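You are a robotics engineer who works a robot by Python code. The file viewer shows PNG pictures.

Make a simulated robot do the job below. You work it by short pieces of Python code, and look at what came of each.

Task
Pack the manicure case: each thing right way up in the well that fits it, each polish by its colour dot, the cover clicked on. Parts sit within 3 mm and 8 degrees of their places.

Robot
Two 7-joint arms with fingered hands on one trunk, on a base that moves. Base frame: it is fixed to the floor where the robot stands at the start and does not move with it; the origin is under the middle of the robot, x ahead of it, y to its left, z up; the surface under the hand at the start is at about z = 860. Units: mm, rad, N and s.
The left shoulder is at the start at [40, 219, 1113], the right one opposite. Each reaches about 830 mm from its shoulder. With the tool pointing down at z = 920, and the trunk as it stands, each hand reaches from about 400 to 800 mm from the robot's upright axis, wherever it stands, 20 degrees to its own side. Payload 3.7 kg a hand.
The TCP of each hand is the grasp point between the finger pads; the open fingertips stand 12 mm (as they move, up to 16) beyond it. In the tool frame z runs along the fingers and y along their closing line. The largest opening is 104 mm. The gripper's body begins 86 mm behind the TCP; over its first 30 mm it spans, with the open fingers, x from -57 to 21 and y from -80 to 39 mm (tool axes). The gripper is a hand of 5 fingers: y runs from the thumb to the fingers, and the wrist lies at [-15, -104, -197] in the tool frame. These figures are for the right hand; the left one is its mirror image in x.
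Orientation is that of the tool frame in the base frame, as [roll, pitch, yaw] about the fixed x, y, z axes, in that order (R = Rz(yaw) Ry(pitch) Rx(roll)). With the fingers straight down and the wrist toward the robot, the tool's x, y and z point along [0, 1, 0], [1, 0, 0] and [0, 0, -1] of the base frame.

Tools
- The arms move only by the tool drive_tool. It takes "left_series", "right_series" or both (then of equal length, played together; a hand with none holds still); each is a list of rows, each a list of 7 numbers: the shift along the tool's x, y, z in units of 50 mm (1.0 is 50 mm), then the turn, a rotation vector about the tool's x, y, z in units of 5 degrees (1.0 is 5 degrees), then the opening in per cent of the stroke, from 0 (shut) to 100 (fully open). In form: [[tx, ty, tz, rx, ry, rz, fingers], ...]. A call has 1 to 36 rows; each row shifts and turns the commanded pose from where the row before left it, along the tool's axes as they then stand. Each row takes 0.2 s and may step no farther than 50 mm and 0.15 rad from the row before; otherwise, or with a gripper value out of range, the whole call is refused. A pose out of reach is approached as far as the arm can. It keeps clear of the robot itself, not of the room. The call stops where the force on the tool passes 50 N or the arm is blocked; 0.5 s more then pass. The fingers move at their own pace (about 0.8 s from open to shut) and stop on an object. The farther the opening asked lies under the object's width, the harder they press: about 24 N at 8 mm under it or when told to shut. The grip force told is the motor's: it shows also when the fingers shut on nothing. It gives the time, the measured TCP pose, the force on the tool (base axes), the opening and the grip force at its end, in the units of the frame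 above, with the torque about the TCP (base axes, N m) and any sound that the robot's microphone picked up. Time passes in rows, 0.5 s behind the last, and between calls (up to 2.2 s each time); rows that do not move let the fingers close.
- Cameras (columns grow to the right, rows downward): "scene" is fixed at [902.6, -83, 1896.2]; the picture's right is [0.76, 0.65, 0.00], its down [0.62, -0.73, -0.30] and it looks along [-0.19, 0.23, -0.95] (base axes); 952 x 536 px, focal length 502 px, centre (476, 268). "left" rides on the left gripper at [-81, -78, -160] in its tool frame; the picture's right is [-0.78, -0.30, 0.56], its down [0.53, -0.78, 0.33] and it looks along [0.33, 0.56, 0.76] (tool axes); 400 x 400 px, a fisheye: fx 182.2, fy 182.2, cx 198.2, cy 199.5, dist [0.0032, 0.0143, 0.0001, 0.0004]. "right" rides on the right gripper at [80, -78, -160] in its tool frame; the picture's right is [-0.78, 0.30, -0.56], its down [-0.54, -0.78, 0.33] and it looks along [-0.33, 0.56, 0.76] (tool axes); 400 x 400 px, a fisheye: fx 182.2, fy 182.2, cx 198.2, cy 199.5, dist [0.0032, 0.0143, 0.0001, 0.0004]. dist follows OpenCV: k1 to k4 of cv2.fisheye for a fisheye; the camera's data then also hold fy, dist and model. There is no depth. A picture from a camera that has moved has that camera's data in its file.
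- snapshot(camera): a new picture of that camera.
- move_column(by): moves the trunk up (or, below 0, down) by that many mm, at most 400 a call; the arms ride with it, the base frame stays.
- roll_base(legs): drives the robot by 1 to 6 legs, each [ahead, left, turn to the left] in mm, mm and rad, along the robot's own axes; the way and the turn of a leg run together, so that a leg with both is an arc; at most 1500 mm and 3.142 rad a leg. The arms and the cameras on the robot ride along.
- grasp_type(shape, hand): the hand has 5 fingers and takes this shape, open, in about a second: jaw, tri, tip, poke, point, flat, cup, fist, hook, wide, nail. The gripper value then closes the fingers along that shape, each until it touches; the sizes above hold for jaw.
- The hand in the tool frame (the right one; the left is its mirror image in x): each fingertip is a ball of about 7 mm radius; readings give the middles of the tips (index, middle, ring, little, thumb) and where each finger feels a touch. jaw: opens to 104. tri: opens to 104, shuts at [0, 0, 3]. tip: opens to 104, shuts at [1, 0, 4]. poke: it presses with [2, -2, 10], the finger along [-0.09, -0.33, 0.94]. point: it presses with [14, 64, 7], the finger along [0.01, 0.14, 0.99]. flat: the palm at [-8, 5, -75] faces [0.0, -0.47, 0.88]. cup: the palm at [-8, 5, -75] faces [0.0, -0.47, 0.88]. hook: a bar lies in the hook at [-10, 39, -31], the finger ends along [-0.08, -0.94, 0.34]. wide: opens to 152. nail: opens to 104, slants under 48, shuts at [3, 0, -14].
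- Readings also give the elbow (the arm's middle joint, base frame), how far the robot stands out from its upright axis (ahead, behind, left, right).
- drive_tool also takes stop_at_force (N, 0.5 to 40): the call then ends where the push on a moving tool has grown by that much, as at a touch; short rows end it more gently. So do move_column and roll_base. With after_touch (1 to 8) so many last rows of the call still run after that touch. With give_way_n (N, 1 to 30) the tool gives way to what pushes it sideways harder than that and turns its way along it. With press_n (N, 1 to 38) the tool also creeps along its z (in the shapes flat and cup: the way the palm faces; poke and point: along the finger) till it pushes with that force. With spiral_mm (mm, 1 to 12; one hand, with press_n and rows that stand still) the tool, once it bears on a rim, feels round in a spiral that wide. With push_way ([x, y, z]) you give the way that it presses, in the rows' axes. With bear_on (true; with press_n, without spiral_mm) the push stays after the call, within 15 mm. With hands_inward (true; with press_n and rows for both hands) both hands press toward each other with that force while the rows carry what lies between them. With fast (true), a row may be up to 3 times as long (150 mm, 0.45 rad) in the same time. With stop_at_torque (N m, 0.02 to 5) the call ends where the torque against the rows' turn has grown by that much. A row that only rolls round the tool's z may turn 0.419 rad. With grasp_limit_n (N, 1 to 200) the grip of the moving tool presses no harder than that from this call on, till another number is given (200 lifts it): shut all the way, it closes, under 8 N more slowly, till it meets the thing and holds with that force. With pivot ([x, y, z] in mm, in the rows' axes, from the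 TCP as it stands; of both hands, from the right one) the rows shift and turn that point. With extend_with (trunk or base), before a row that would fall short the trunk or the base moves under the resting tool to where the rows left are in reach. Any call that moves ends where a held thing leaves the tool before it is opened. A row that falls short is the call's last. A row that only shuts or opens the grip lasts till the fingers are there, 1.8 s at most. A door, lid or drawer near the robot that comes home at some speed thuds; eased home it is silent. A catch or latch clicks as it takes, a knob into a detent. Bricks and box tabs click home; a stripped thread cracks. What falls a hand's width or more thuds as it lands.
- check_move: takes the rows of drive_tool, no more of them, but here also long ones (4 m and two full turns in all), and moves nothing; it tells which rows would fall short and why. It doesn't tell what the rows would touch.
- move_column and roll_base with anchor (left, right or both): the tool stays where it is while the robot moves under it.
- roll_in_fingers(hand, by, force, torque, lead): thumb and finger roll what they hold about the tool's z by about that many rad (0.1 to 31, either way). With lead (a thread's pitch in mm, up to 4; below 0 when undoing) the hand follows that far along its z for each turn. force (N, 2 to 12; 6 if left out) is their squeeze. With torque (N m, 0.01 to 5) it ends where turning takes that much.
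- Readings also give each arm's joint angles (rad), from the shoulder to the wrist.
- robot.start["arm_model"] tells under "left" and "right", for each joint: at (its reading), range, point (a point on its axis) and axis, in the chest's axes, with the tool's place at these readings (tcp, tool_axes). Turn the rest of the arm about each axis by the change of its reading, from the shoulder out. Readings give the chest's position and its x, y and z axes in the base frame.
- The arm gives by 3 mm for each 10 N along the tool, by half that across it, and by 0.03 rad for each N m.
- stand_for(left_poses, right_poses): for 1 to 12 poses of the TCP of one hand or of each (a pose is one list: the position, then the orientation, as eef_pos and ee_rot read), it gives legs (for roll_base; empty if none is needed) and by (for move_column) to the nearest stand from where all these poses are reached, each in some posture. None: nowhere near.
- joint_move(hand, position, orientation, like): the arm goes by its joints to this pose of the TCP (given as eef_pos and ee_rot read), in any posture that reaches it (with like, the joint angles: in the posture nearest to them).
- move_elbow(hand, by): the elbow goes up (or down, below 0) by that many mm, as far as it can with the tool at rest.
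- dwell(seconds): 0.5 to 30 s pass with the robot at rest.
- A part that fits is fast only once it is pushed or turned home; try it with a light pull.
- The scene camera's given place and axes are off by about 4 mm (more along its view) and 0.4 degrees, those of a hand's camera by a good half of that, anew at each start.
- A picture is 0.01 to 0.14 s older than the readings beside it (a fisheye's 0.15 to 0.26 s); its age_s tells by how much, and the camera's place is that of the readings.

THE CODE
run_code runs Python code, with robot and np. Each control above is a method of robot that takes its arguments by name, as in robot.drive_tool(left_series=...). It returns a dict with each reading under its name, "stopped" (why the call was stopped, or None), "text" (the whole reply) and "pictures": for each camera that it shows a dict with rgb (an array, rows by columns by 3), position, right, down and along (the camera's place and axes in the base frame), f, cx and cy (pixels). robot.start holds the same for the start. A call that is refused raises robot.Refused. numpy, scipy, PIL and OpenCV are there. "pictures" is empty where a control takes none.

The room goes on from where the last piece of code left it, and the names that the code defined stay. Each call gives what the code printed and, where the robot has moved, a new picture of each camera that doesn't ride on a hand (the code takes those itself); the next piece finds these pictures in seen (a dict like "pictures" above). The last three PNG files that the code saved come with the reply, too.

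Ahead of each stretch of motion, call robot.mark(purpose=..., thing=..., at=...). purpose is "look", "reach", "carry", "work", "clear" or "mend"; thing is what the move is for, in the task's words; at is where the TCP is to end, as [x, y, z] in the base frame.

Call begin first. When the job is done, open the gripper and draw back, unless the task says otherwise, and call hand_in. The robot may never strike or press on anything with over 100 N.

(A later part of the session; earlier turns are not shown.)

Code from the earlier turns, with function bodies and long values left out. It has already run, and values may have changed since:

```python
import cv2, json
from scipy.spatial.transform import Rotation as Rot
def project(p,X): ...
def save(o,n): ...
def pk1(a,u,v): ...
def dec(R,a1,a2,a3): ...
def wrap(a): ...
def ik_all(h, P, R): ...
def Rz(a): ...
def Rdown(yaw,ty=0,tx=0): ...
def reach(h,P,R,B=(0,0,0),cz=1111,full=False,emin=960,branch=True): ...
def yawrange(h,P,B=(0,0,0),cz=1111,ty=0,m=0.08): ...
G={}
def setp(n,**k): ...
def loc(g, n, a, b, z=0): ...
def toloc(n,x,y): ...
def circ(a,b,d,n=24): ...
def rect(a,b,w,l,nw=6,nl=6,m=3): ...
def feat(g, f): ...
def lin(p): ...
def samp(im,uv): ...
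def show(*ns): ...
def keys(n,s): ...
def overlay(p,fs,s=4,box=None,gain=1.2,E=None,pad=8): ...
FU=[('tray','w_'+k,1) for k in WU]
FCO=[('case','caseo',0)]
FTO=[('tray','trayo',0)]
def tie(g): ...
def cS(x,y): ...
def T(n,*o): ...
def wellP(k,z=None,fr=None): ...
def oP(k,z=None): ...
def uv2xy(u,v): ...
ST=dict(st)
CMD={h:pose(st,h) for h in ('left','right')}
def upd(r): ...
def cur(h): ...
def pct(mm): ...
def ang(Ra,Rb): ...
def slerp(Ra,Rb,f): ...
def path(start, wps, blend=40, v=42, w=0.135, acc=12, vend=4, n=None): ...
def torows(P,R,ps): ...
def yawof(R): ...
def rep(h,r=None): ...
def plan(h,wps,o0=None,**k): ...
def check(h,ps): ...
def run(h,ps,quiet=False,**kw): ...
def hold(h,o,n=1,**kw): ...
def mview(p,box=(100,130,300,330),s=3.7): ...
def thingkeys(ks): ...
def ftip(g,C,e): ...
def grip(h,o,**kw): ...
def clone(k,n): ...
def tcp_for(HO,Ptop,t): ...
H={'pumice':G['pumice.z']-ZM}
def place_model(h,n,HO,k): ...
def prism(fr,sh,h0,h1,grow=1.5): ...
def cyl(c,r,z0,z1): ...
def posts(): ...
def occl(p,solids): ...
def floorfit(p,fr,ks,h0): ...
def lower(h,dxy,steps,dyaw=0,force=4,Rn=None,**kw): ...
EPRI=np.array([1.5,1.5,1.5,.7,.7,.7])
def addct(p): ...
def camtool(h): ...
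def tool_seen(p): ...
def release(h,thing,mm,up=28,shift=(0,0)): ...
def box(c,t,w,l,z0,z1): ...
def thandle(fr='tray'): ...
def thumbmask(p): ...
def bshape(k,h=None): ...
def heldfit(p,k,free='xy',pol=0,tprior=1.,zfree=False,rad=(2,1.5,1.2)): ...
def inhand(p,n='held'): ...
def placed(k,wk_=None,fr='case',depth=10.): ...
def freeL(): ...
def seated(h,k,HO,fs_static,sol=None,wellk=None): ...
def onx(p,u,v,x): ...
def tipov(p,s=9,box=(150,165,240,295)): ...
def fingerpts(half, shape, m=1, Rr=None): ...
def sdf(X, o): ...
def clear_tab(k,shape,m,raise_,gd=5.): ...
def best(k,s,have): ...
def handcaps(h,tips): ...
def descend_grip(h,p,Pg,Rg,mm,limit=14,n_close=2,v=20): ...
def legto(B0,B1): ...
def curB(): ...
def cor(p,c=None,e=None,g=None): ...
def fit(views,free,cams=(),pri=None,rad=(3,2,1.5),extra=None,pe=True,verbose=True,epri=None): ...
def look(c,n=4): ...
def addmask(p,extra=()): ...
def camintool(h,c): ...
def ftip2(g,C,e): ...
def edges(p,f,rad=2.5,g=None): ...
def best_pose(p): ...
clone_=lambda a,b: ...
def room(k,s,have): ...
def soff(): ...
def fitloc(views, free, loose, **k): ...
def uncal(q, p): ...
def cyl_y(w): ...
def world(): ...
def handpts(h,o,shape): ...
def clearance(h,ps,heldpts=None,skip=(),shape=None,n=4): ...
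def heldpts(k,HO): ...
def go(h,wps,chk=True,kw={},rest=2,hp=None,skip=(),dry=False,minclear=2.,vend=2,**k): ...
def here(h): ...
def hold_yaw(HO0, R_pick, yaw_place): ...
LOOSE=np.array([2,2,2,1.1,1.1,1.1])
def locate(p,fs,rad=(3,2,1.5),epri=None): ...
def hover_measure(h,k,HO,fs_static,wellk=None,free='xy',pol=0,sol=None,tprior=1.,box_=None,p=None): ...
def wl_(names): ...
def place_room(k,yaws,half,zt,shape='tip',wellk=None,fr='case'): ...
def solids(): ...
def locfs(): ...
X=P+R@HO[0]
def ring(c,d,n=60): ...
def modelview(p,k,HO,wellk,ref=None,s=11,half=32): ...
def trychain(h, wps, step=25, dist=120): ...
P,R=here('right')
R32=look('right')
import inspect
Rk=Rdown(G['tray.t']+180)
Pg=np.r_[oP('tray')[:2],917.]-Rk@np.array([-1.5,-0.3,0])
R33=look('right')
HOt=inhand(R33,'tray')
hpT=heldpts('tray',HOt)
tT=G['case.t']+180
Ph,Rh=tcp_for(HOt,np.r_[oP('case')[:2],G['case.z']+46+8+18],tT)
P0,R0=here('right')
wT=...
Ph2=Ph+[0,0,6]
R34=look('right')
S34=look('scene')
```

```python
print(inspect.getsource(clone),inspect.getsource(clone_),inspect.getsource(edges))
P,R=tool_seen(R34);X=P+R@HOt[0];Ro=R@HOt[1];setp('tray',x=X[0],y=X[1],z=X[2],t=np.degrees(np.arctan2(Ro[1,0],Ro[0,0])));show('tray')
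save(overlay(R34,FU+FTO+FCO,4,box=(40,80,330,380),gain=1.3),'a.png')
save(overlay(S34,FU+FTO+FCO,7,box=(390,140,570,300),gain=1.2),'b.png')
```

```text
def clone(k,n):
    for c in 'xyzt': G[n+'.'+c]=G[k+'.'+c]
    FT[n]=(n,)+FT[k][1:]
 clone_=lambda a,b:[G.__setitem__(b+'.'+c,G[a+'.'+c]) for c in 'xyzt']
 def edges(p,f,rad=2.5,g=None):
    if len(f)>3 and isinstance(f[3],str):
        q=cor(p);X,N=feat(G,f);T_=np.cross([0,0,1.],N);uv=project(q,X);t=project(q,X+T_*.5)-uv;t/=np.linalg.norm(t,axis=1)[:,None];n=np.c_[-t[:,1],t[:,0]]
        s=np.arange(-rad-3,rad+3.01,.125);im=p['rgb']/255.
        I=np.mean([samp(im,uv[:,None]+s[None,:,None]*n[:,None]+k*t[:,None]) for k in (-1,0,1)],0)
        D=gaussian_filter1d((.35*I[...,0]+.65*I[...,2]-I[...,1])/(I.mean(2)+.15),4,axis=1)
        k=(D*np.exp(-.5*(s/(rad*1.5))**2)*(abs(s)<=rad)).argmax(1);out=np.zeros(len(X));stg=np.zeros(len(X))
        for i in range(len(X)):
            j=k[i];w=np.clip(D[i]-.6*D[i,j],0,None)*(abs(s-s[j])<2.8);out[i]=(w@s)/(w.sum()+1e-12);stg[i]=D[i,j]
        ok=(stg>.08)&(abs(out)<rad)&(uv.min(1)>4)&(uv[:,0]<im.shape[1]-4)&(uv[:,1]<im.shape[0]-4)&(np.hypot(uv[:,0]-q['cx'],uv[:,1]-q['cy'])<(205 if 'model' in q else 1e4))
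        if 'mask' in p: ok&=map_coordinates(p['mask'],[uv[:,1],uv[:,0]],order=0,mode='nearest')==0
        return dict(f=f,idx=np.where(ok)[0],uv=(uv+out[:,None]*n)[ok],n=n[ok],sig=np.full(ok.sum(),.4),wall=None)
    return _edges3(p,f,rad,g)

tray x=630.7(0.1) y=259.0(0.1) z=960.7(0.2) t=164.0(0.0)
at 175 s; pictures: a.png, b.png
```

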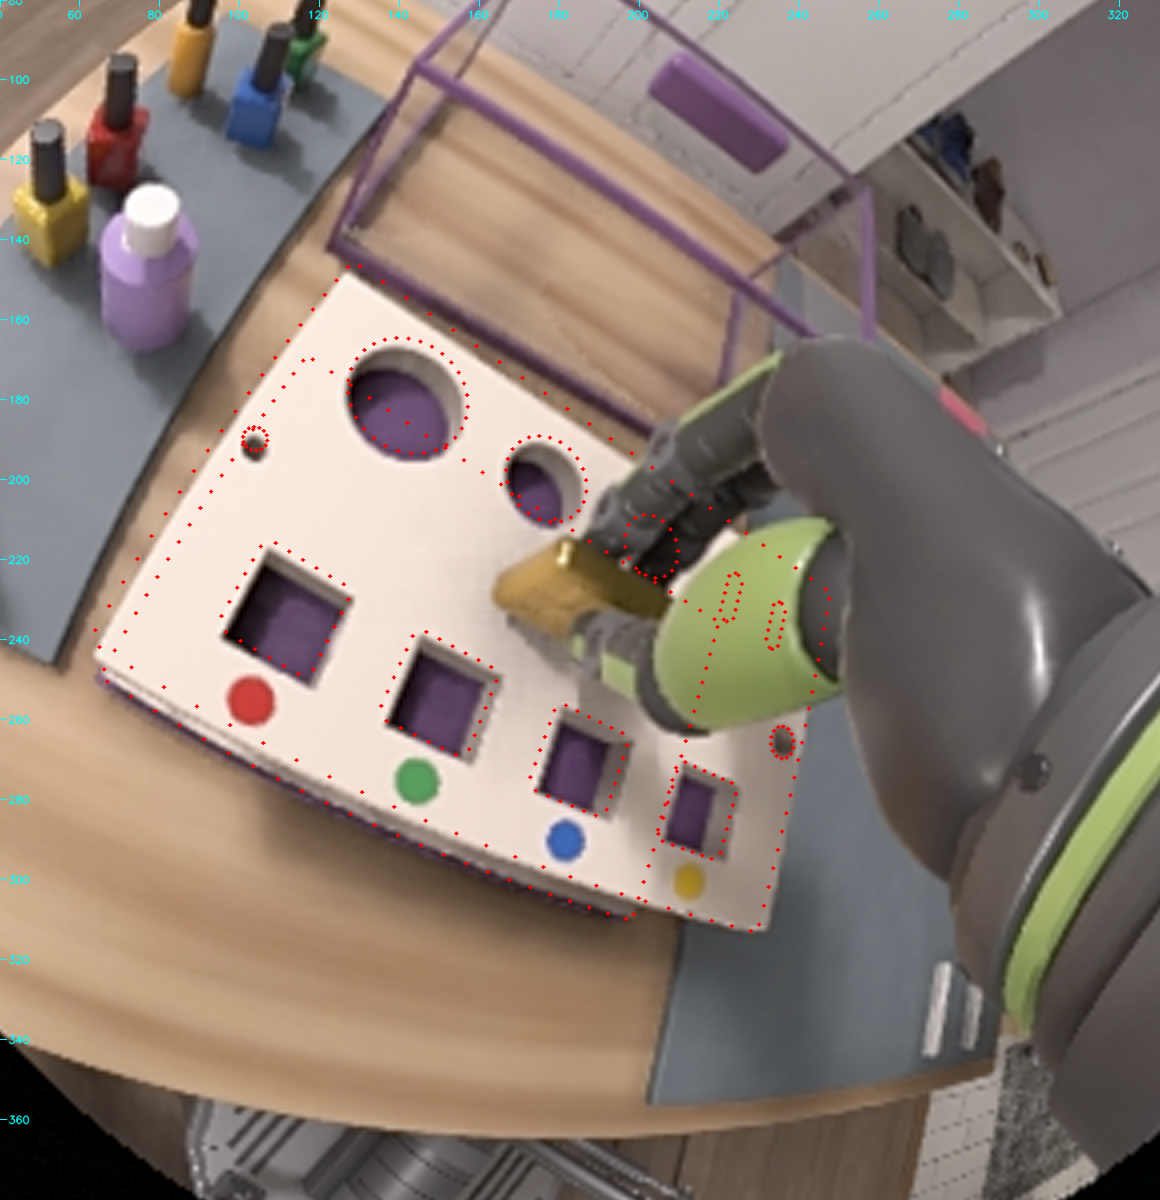

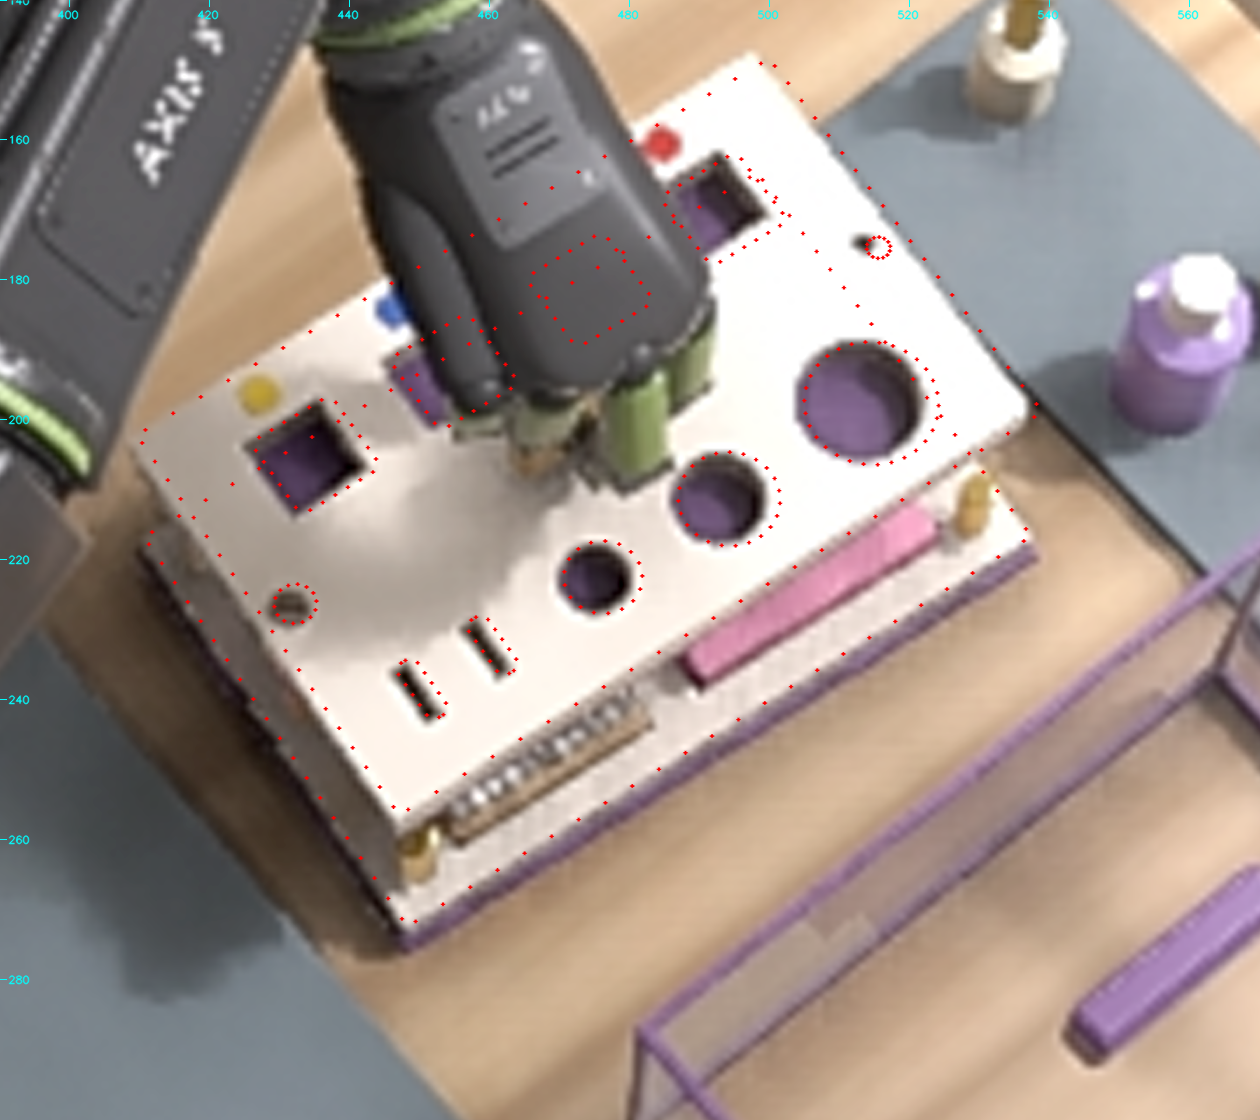

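```python
def loc(g,n,a,b,z=0):
    # frame: b forward at yaw, a to the left; optional slopes sa, sb (mm per 100 mm)
    t=np.radians(g[n+'.t']);a=np.asarray(a,float);b=np.asarray(b,float);sa=g.get(n+'.sa',0.)/100;sb=g.get(n+'.sb',0.)/100
    zz=z+sa*a+sb*b;a=a-sa*z;b=b-sb*z
    return np.stack([g[n+'.x']+b*np.cos(t)-a*np.sin(t),g[n+'.y']+b*np.sin(t)+a*np.cos(t),g[n+'.z']+zz+0*a],-1)
print(EPRI,LOOSE)
def polymask(p,polys):
    m=np.zeros(p['rgb'].shape[:2],np.uint8)
    for q in polys: cv2.fillPoly(m,[np.array(q,np.int32)],1)
    return m
S34['mask']=polymask(S34,[[(434,135),(470,135),(494,180),(493,198),(484,213),(462,210),(452,201),(440,172)],[(390,140),(438,140),(405,212),(390,240)]])
G['tray.sa']=0.;G['tray.sb']=0.
E=fit([(S34,FU+FTO)],keys('tray','xyt'),rad=(3,2,1.5));show('tray')
E=fit([(S34,FU+FTO)],keys('tray','xyzt'),rad=(2,1.5));show('tray')
E=fit([(S34,FU+FTO),(R34,FU+FTO)],keys('tray','xyzt')+['tray.sa','tray.sb'],rad=(3,2,1.5));show('tray');print(G['tray.sa'],G['tray.sb'],R34['e'].round(1),tool_seen(R34)[0],here('right')[0])
save(overlay(R34,FU+FTO+FCO,4,box=(40,80,330,380),gain=1.3),'a.png')
save(overlay(S34,FU+FTO+FCO,7,box=(390,140,570,300),gain=1.2),'b.png')
```

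```text
[1.5 1.5 1.5 0.7 0.7 0.7] [2.  2.  2.  1.1 1.1 1.1]
fit [('scene', 241, 0.48)]
tray x=628.4(0.1) y=256.9(0.1) z=960.7(0.2) t=164.9(0.1) sa=0.0(0.0) sb=0.0(0.0)
fit [('scene', 241, 0.48)]
tray x=628.6(0.4) y=256.7(0.4) z=961.4(1.2) t=164.9(0.1) sa=0.0(0.0) sb=0.0(0.0)
fit [('scene', 241, 0.3), ('right', 217, 0.38)]
tray x=628.1(0.2) y=257.3(0.2) z=959.9(0.6) t=165.0(0.1) sa=-0.3(0.2) sb=3.4(0.3)
-0.27798785206844784 3.3934942440272344 [-0.6  0.  -0.8  0.2  1.1 -0.1] [630.65166884 257.69979226 990.92910845] [630.07795129 257.84285303 991.00539674]
at 175 s; pictures: a.png, b.png
```

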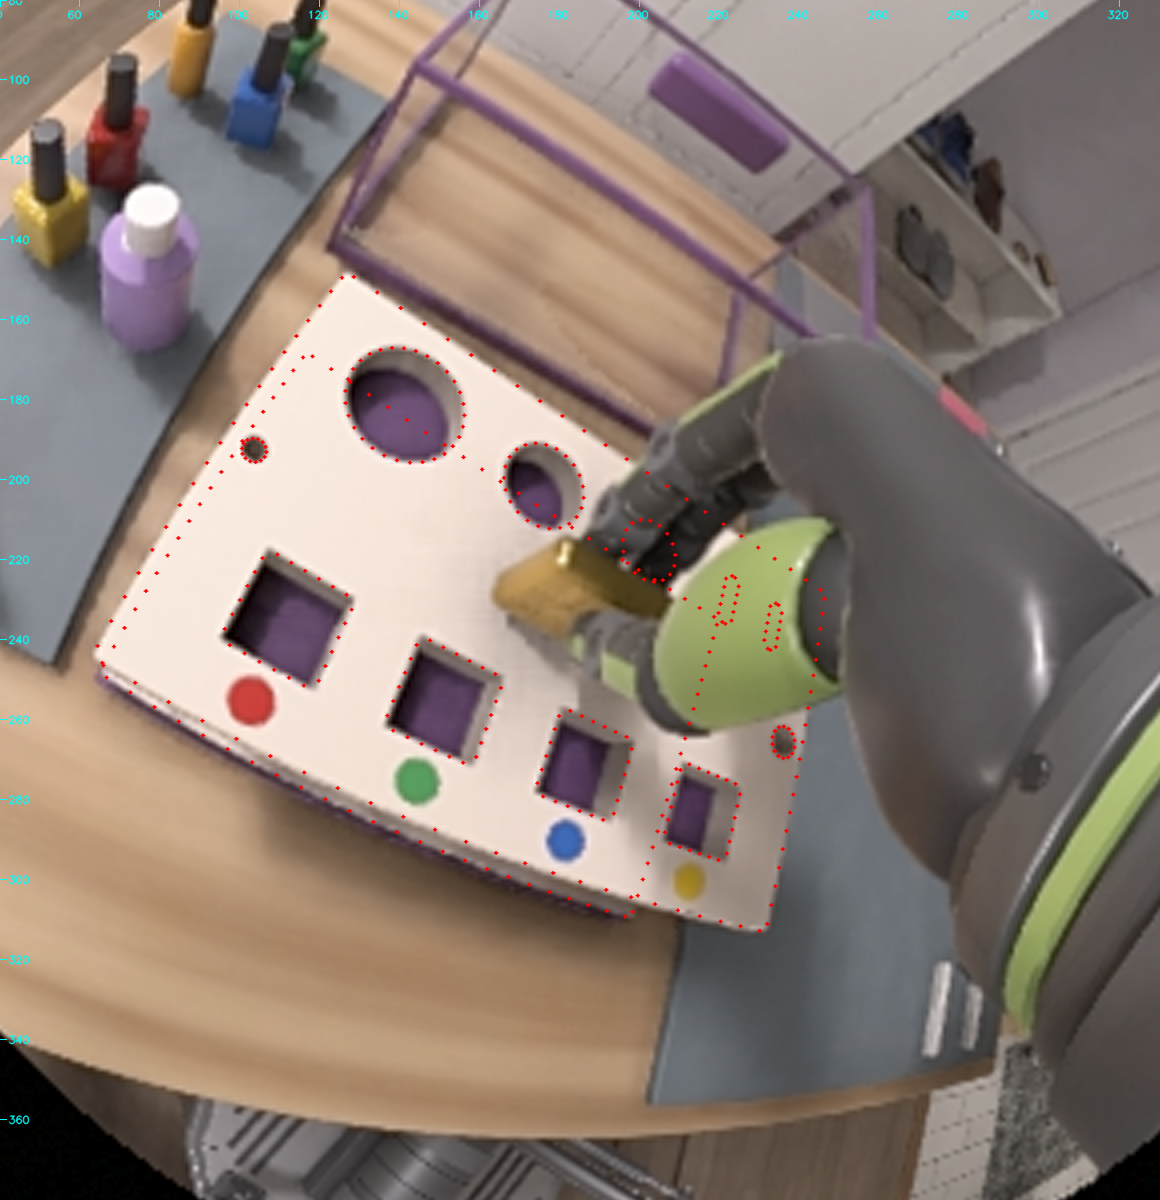

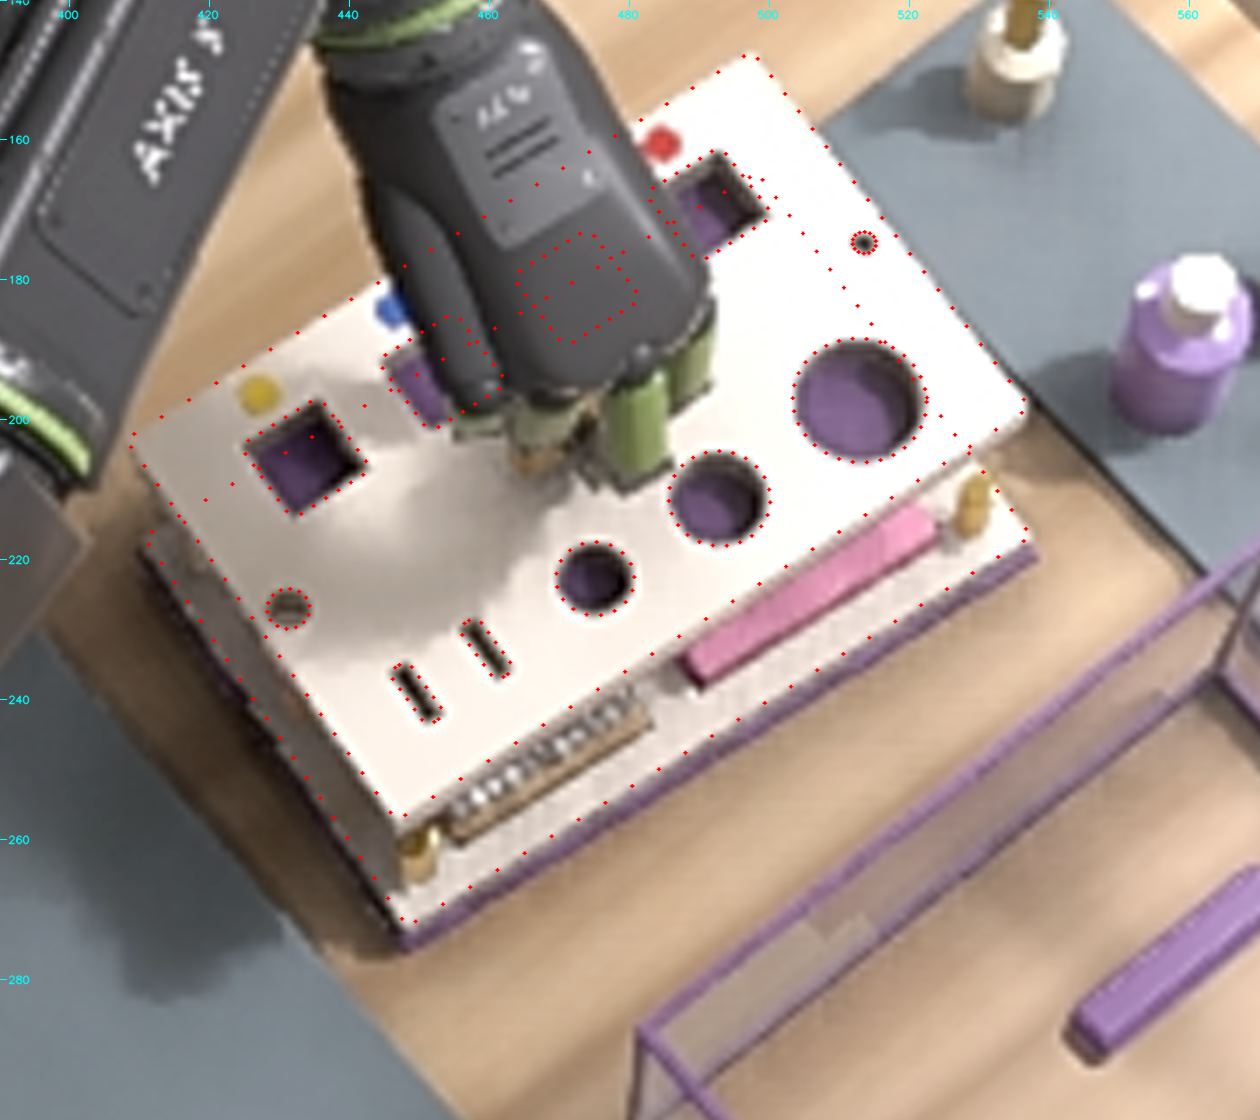

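```python
def frameR(n):
    # columns: b, a, up
    o=loc(G,n,0,0);b=loc(G,n,0,1.)-o;a=loc(G,n,1.,0)-o;b/=np.linalg.norm(b);z=np.cross(b,a);z/=np.linalg.norm(z);return np.c_[b,np.cross(z,b),z]
def move_frame(h,p,n,Pt,t):
    # tool pose (commanded coordinates) that takes frame n to place Pt, level, heading t
    Ps,Rs=tool_seen(p);D=Rz(np.radians(t))@frameR(n).T;Pn=np.array(Pt)+D@(Ps-oP(n));P,R=cur(h);return P+(Pn-Ps),D@R
def traymask(p):
    X=box(oP('tray'),G['tray.t'],224,140,0,0);X=np.vstack([loc(G,'tray',np.array([1,1,-1,-1])*112,np.array([1,-1,-1,1])*70,z) for z in(0,-18)])
    pts=[]
    for i in range(8):
        for j in range(i): pts+= [X[i]+(X[j]-X[i])*f for f in np.linspace(0,1,12)]
    m=np.zeros(p['rgb'].shape[:2],np.uint8);cv2.fillConvexPoly(m,cv2.convexHull(project(cor(p),np.array(pts)).round().astype(np.int32)),1);return m
def traycase(Rp,Sp,smask):
    Sp['mask']=smask;Rc=dict(Rp)
    fit([(Sp,FU+FTO),(Rp,FU+FTO)],keys('tray','xyzt')+['tray.sa','tray.sb'],rad=(3,2,1.5));show('tray');print(Rp['e'].round(1),'tool',tool_seen(Rp)[0].round(1),here('right')[0].round(1))
    for nm,sg in(('small',1),('big',-1)):
        d=loc(G,'case',sg*102.2,0,46)-loc(G,'tray',G['w_'+nm+'.a'],0,-18);print(nm,'hole to pin',d.round(2))
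traycase(R34,S34,S34['mask'])
Pt=np.r_[oP('case')[:2],G['case.z']+46+4+18]
Q,Rq=move_frame('right',R34,'tray',Pt,tT);print(Q-cur('right')[0],np.degrees(Rot.from_matrix(Rq@cur('right')[1].T).as_rotvec()))
CMD['right']=cur('right');P,R=CMD['right']
ps=[(P+(Q-P)*np.array([f,f,g]),slerp(R,Rq,f),0) for f,g in((.6,.35),(1,.8),(1,1),(1,1),(1,1))]
r=run('right',ps)
R35=look('right');S35=look('scene');setp('tray',x=Pt[0],y=Pt[1],z=Pt[2],t=tT);G['tray.sa']=G['tray.sb']=0.
traycase(R35,S35,np.roll(S34['mask'],(2,0),(0,1))|S34['mask'])
save(overlay(R35,FU+FTO+FCO,4,box=(40,80,330,380),gain=1.3),'a.png')
save(overlay(S35,FU+FTO+FCO,7,box=(390,140,570,300),gain=1.2),'b.png')
```

```text
fit [('scene', 241, 0.3), ('right', 217, 0.38)]
tray x=628.1(0.2) y=257.3(0.2) z=959.9(0.6) t=165.0(0.1) sa=-0.3(0.2) sb=3.4(0.3)
[-0.6  0.  -0.8  0.2  1.1 -0.1] tool [630.7 257.7 990.9] [630.1 257.8 991. ]
small hole to pin [  6.16  -0.63 -15.88]
big hole to pin [  1.44   0.75 -15.3 ]
[  2.24342244   0.58389421 -11.52967967] [-0.6794816  -1.82945002 -1.37528095]
right t=176.5 P [634.2 259.1 979.3] yaw -17.8 err [ 1.   1.4 -0.1] [0.16 0.13 0.06] F [-0.6, -0.4, -2.4] open 4.8 grip 24.0 | stopped: None
    left_mean force: [-0.14, 0.01, -0.16]
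    right_mean force: [0.28, 0.31, -1.88]
    right_touch: [[7.3, 4.9, 3.8], [-11.9, 6.2, 3.9], -, -, [-2.2, -6.2, 3.0]]
    right joints allow a turn about the tool's z of: [1.396, -4.538]
fit [('scene', 241, 0.31), ('right', 220, 0.34)]
tray x=630.3(0.2) y=257.4(0.2) z=948.3(0.6) t=164.0(0.1) sa=-0.5(0.2) sb=0.8(0.3)
[ 0.1 -0.1 -0.6  0.   0.2  0.4] tool [632.2 258.  979.4] [633.3 259.8 979.4]
small hole to pin [ 1.69 -0.15 -4.54]
big hole to pin [ 0.43  0.28 -3.46]
at 177 s; pictures: scene, a.png, b.png
```

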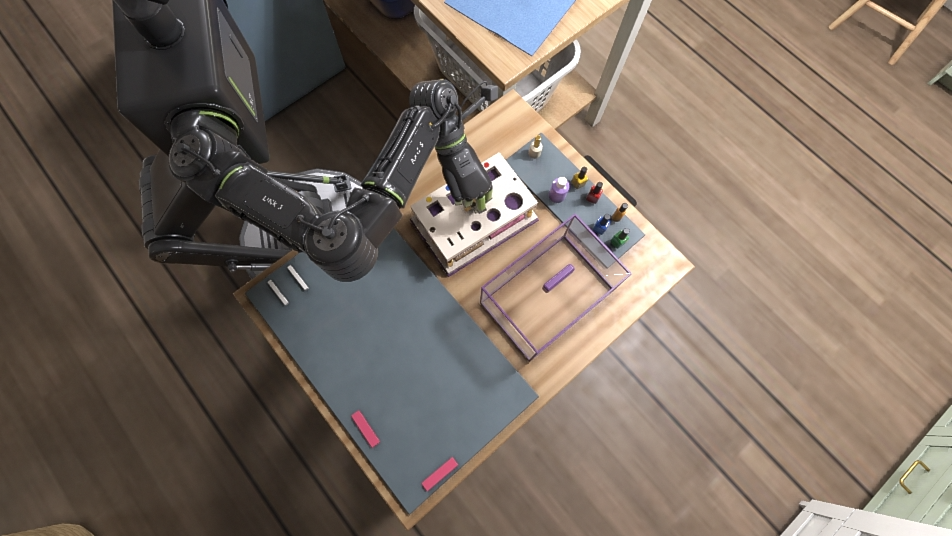

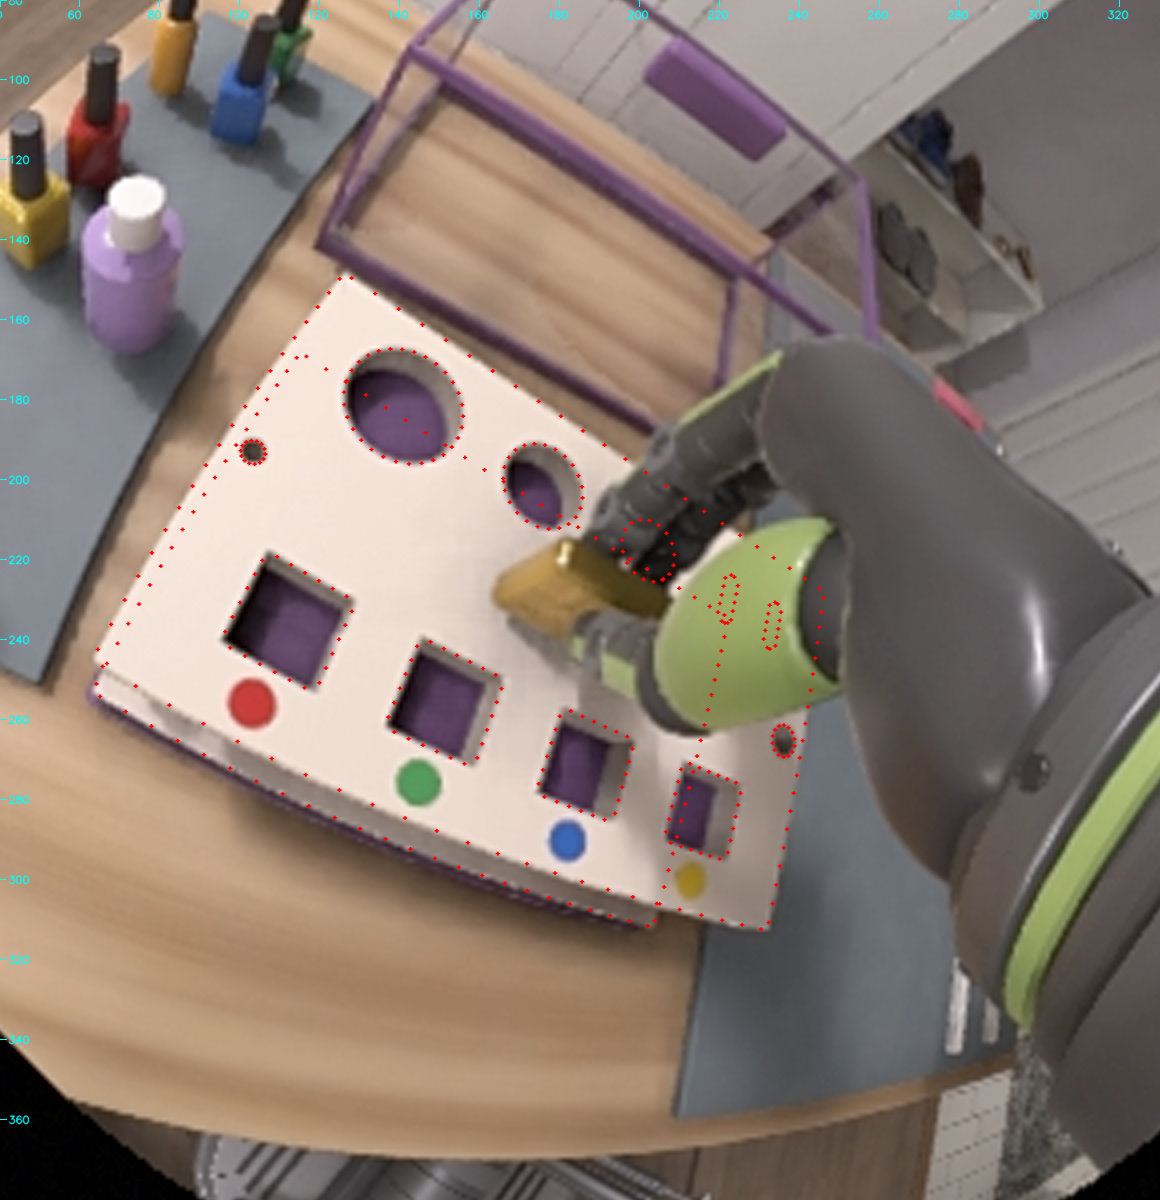

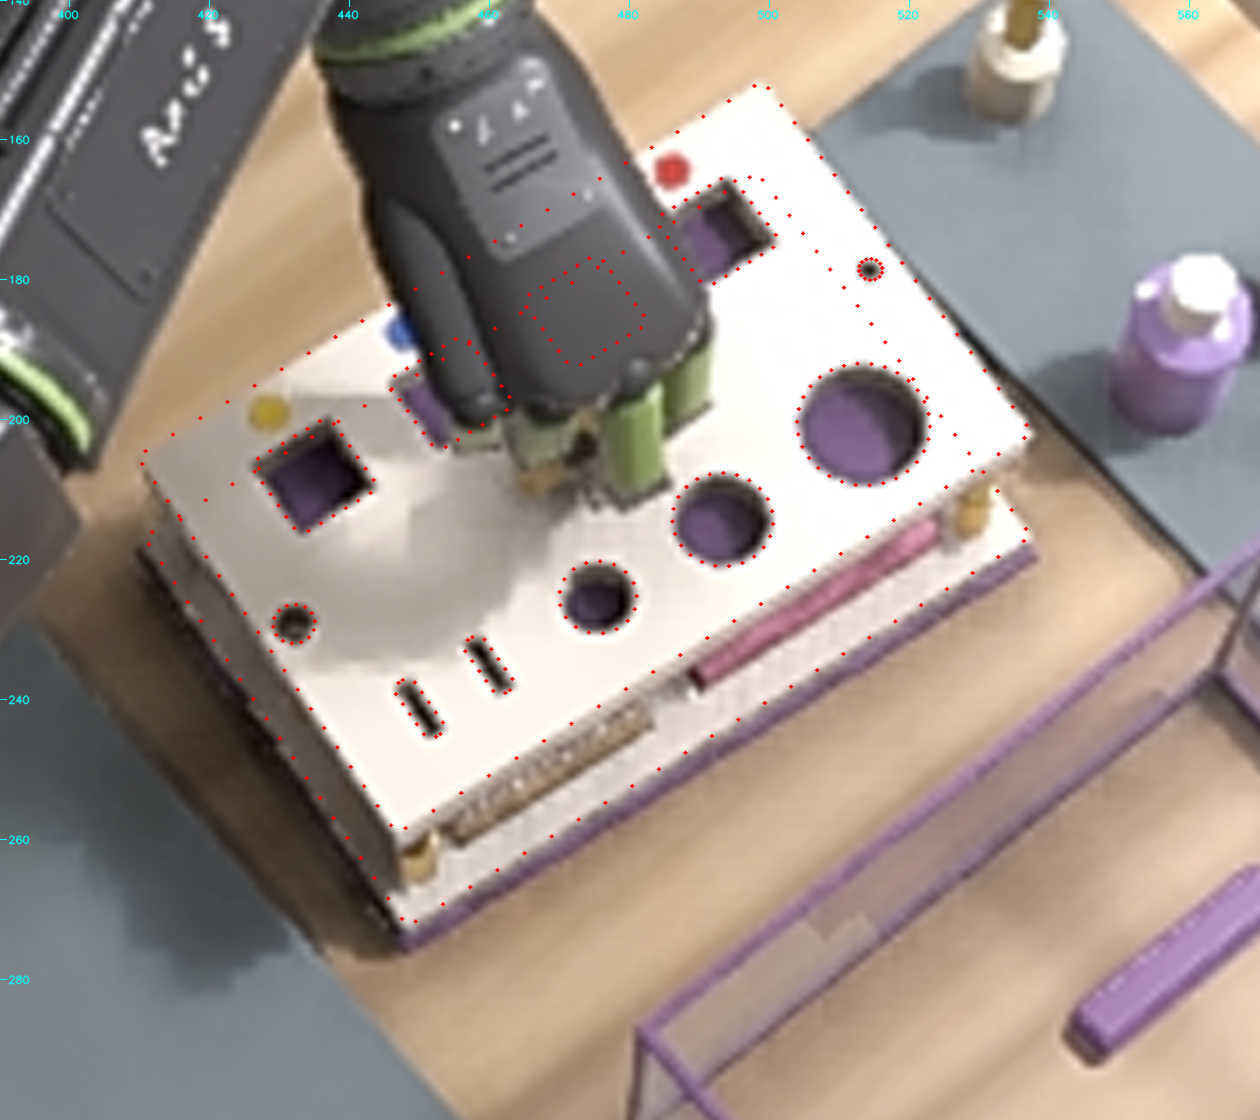

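```python
Pt=np.r_[oP('case')[:2],G['tray.z']]
Q,Rq=move_frame('right',R35,'tray',Pt,tT);d=Q-cur('right')[0];print(d,np.degrees(Rot.from_matrix(Rq@cur('right')[1].T).as_rotvec()))
r=lower('right',d[:2],[1,1,3,3,4],force=2.2,Rn=Rq)
print(ST['right_moment'])
R36=look('right');S36=look('scene');setp('tray',x=Pt[0],y=Pt[1],z=here('right')[0][2]-31.1,t=tT);G['tray.sa']=G['tray.sb']=0.
traycase(R36,S36,np.roll(S34['mask'],(4,0),(0,1))|S34['mask'])
save(overlay(R36,FU+FTO+FCO,4,box=(40,80,330,380),gain=1.3),'a.png')
save(overlay(S36,FU+FTO+FCO,7,box=(390,140,570,300),gain=1.2),'b.png')
```

```text
[0.77763215 0.40557113 0.00504814] [-0.41068413 -0.33464678 -0.37164996]
right t=178.1 P [633.5 258.5 965.9] yaw -18.2 err [-1.5 -1.  -1.4] [-0.38  0.11 -0.09] F [0.0, 1.0, -3.2] open 4.8 grip 23.9 | stopped: None
    right_touch: [[7.1, 4.8, 3.6], [-11.0, 6.3, 3.8], -, -, [-2.1, -5.7, 3.4]]
    right joints allow a turn about the tool's z of: [1.396, -4.538]
[0.01, 0.04, 0.01]
fit [('scene', 240, 0.3), ('right', 219, 0.35)]
tray x=631.5(0.2) y=257.4(0.2) z=935.3(0.6) t=163.6(0.1) sa=-0.5(0.2) sb=0.5(0.3)
[ 0.7 -0.4 -0.6  0.   0.1 -0.2] tool [633.3 258.1 966.4] [632.6 259.2 966. ]
small hole to pin [-0.19  0.09  8.42]
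big hole to pin [-0.1   0.13  9.4 ]
at 178 s; pictures: scene, a.png, b.png
```

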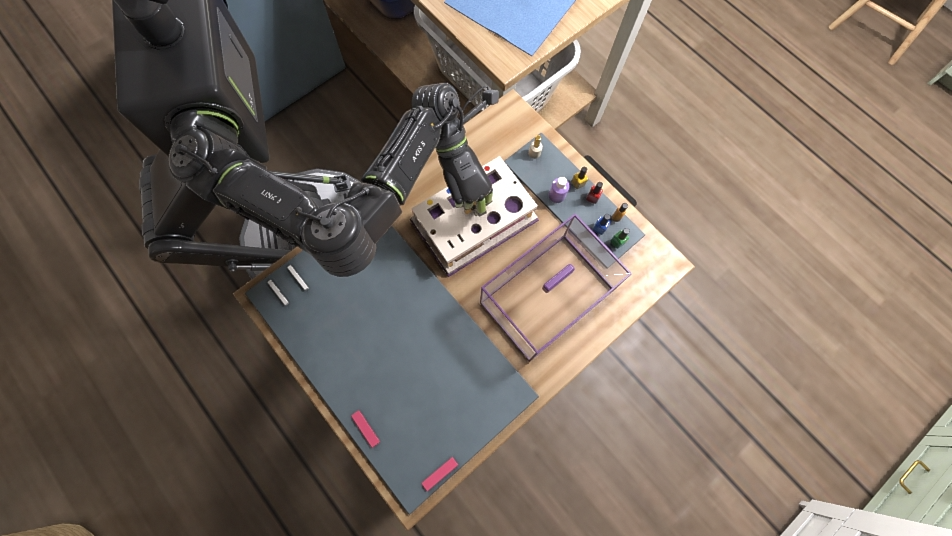

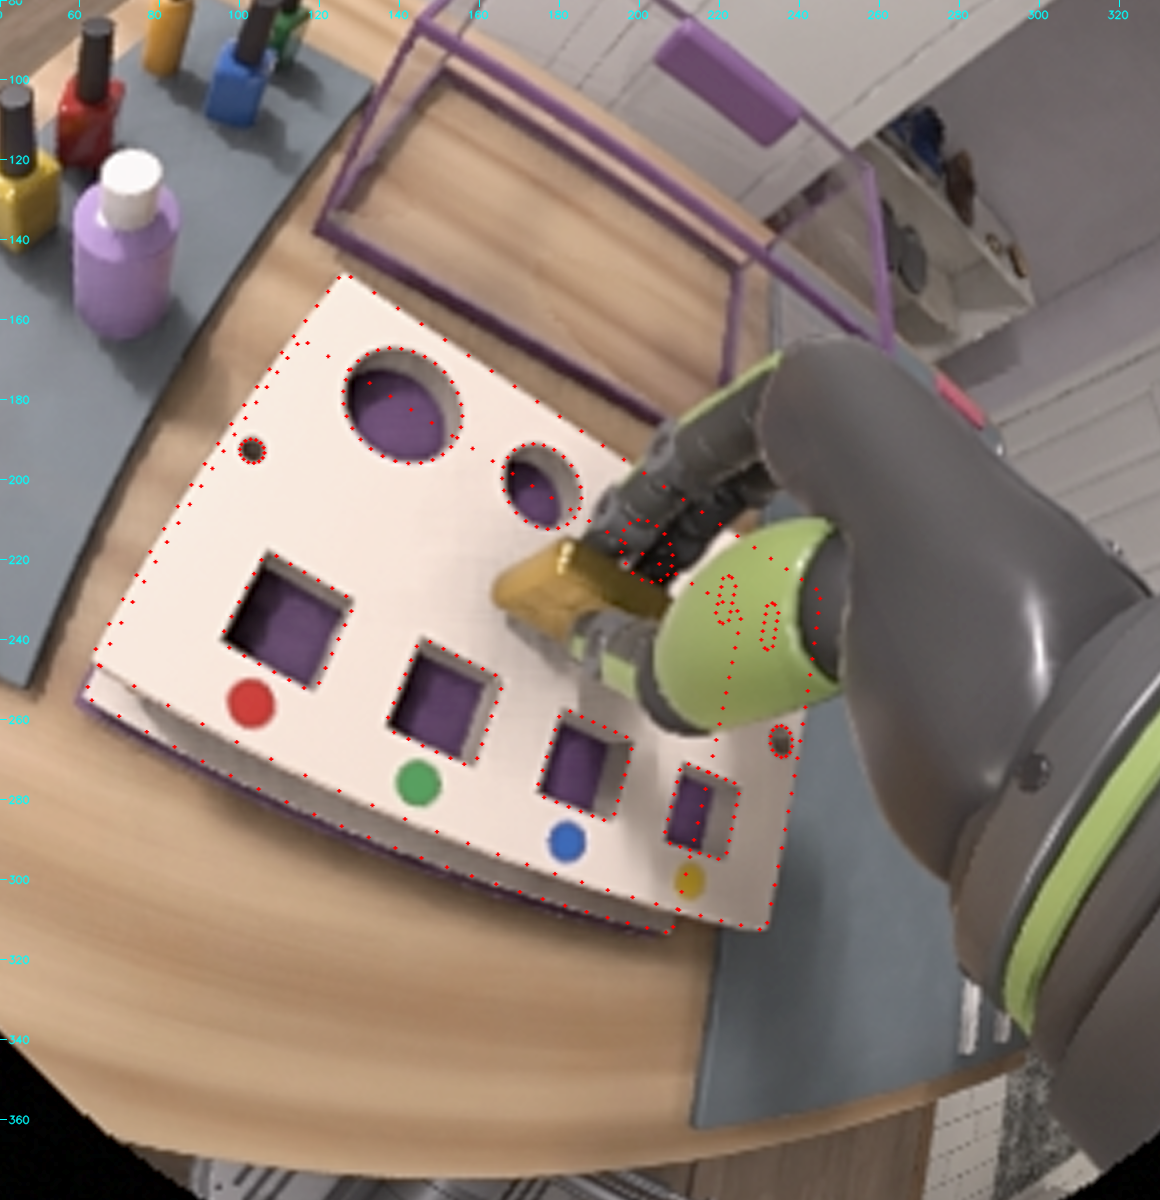

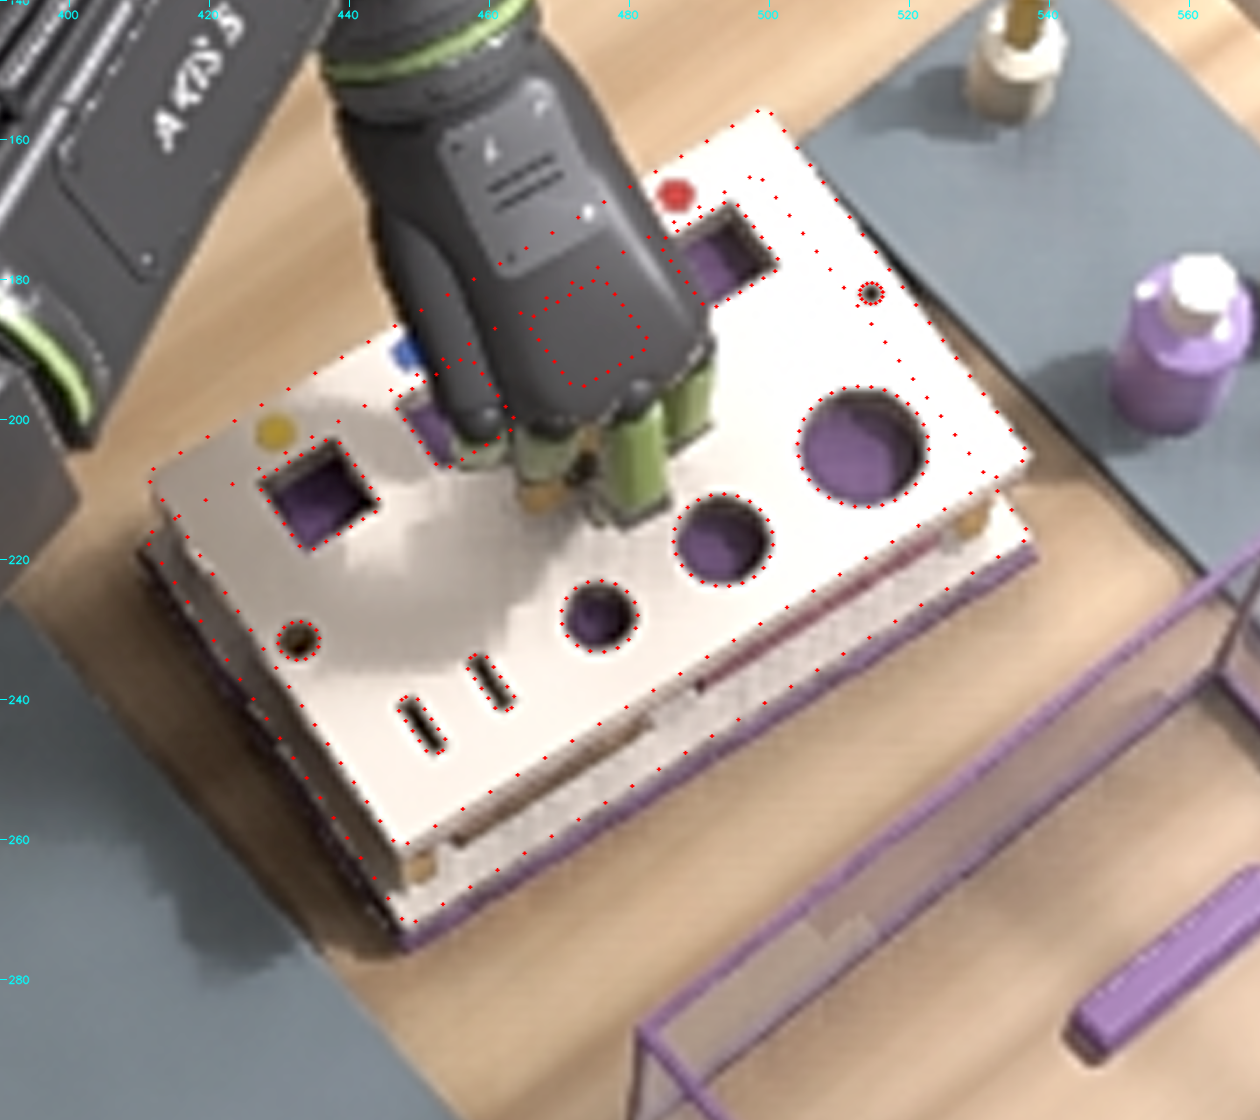

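```python
r=lower('right',(0,0),[4,4,3,2,2,2,2],force=6)
print(ST['right_moment'])
R37=look('right');S37=look('scene');setp('tray',z=here('right')[0][2]-31.1);G['tray.sa']=G['tray.sb']=0.
traycase(R37,S37,np.roll(S34['mask'],(7,0),(0,1))|S34['mask'])
save(overlay(R37,FU+FTO+FCO,4,box=(40,80,330,380),gain=1.3),'a.png')
save(overlay(S37,FU+FTO+FCO,7,box=(390,140,570,300),gain=1.2),'b.png')
```

```text
right t=179.9 P [633.3 258.1 956. ] yaw -18.3 err [-0.2 -0.4  9.1] [ 0.   -0.18 -0.11] F [0.3, -0.2, -0.1] open 4.9 grip 24.3 | stopped: stopped in row 7 (right hand): the force on the tool changed by as much as was asked; the commanded pose now lies on the row's line, as far along as the tool got
    right_touch: [[6.8, 5.2, 3.5], [-8.5, 6.8, 3.4], -, -, [-1.2, -6.5, 2.8]]
    right joints allow a turn about the tool's z of: [1.396, -4.538]
    stopped in row 7 (right hand): the force on the tool changed by as much as was asked; the commanded pose now lies on the row's line, as far along as the tool got
[-0.01, -0.02, -0.03]
fit [('scene', 234, 0.32), ('right', 220, 0.34)]
tray x=632.1(0.2) y=257.7(0.2) z=924.0(0.6) t=163.6(0.1) sa=-0.2(0.2) sb=-0.5(0.3)
[-0.6 -0.  -0.4  0.3  0.7 -0.2] tool [633.7 257.9 954.8] [632.4 258.8 956.1]
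small hole to pin [-0.92 -0.16 20.07]
big hole to pin [-0.93 -0.09 20.41]
at 180 s; pictures: scene, a.png, b.png
```

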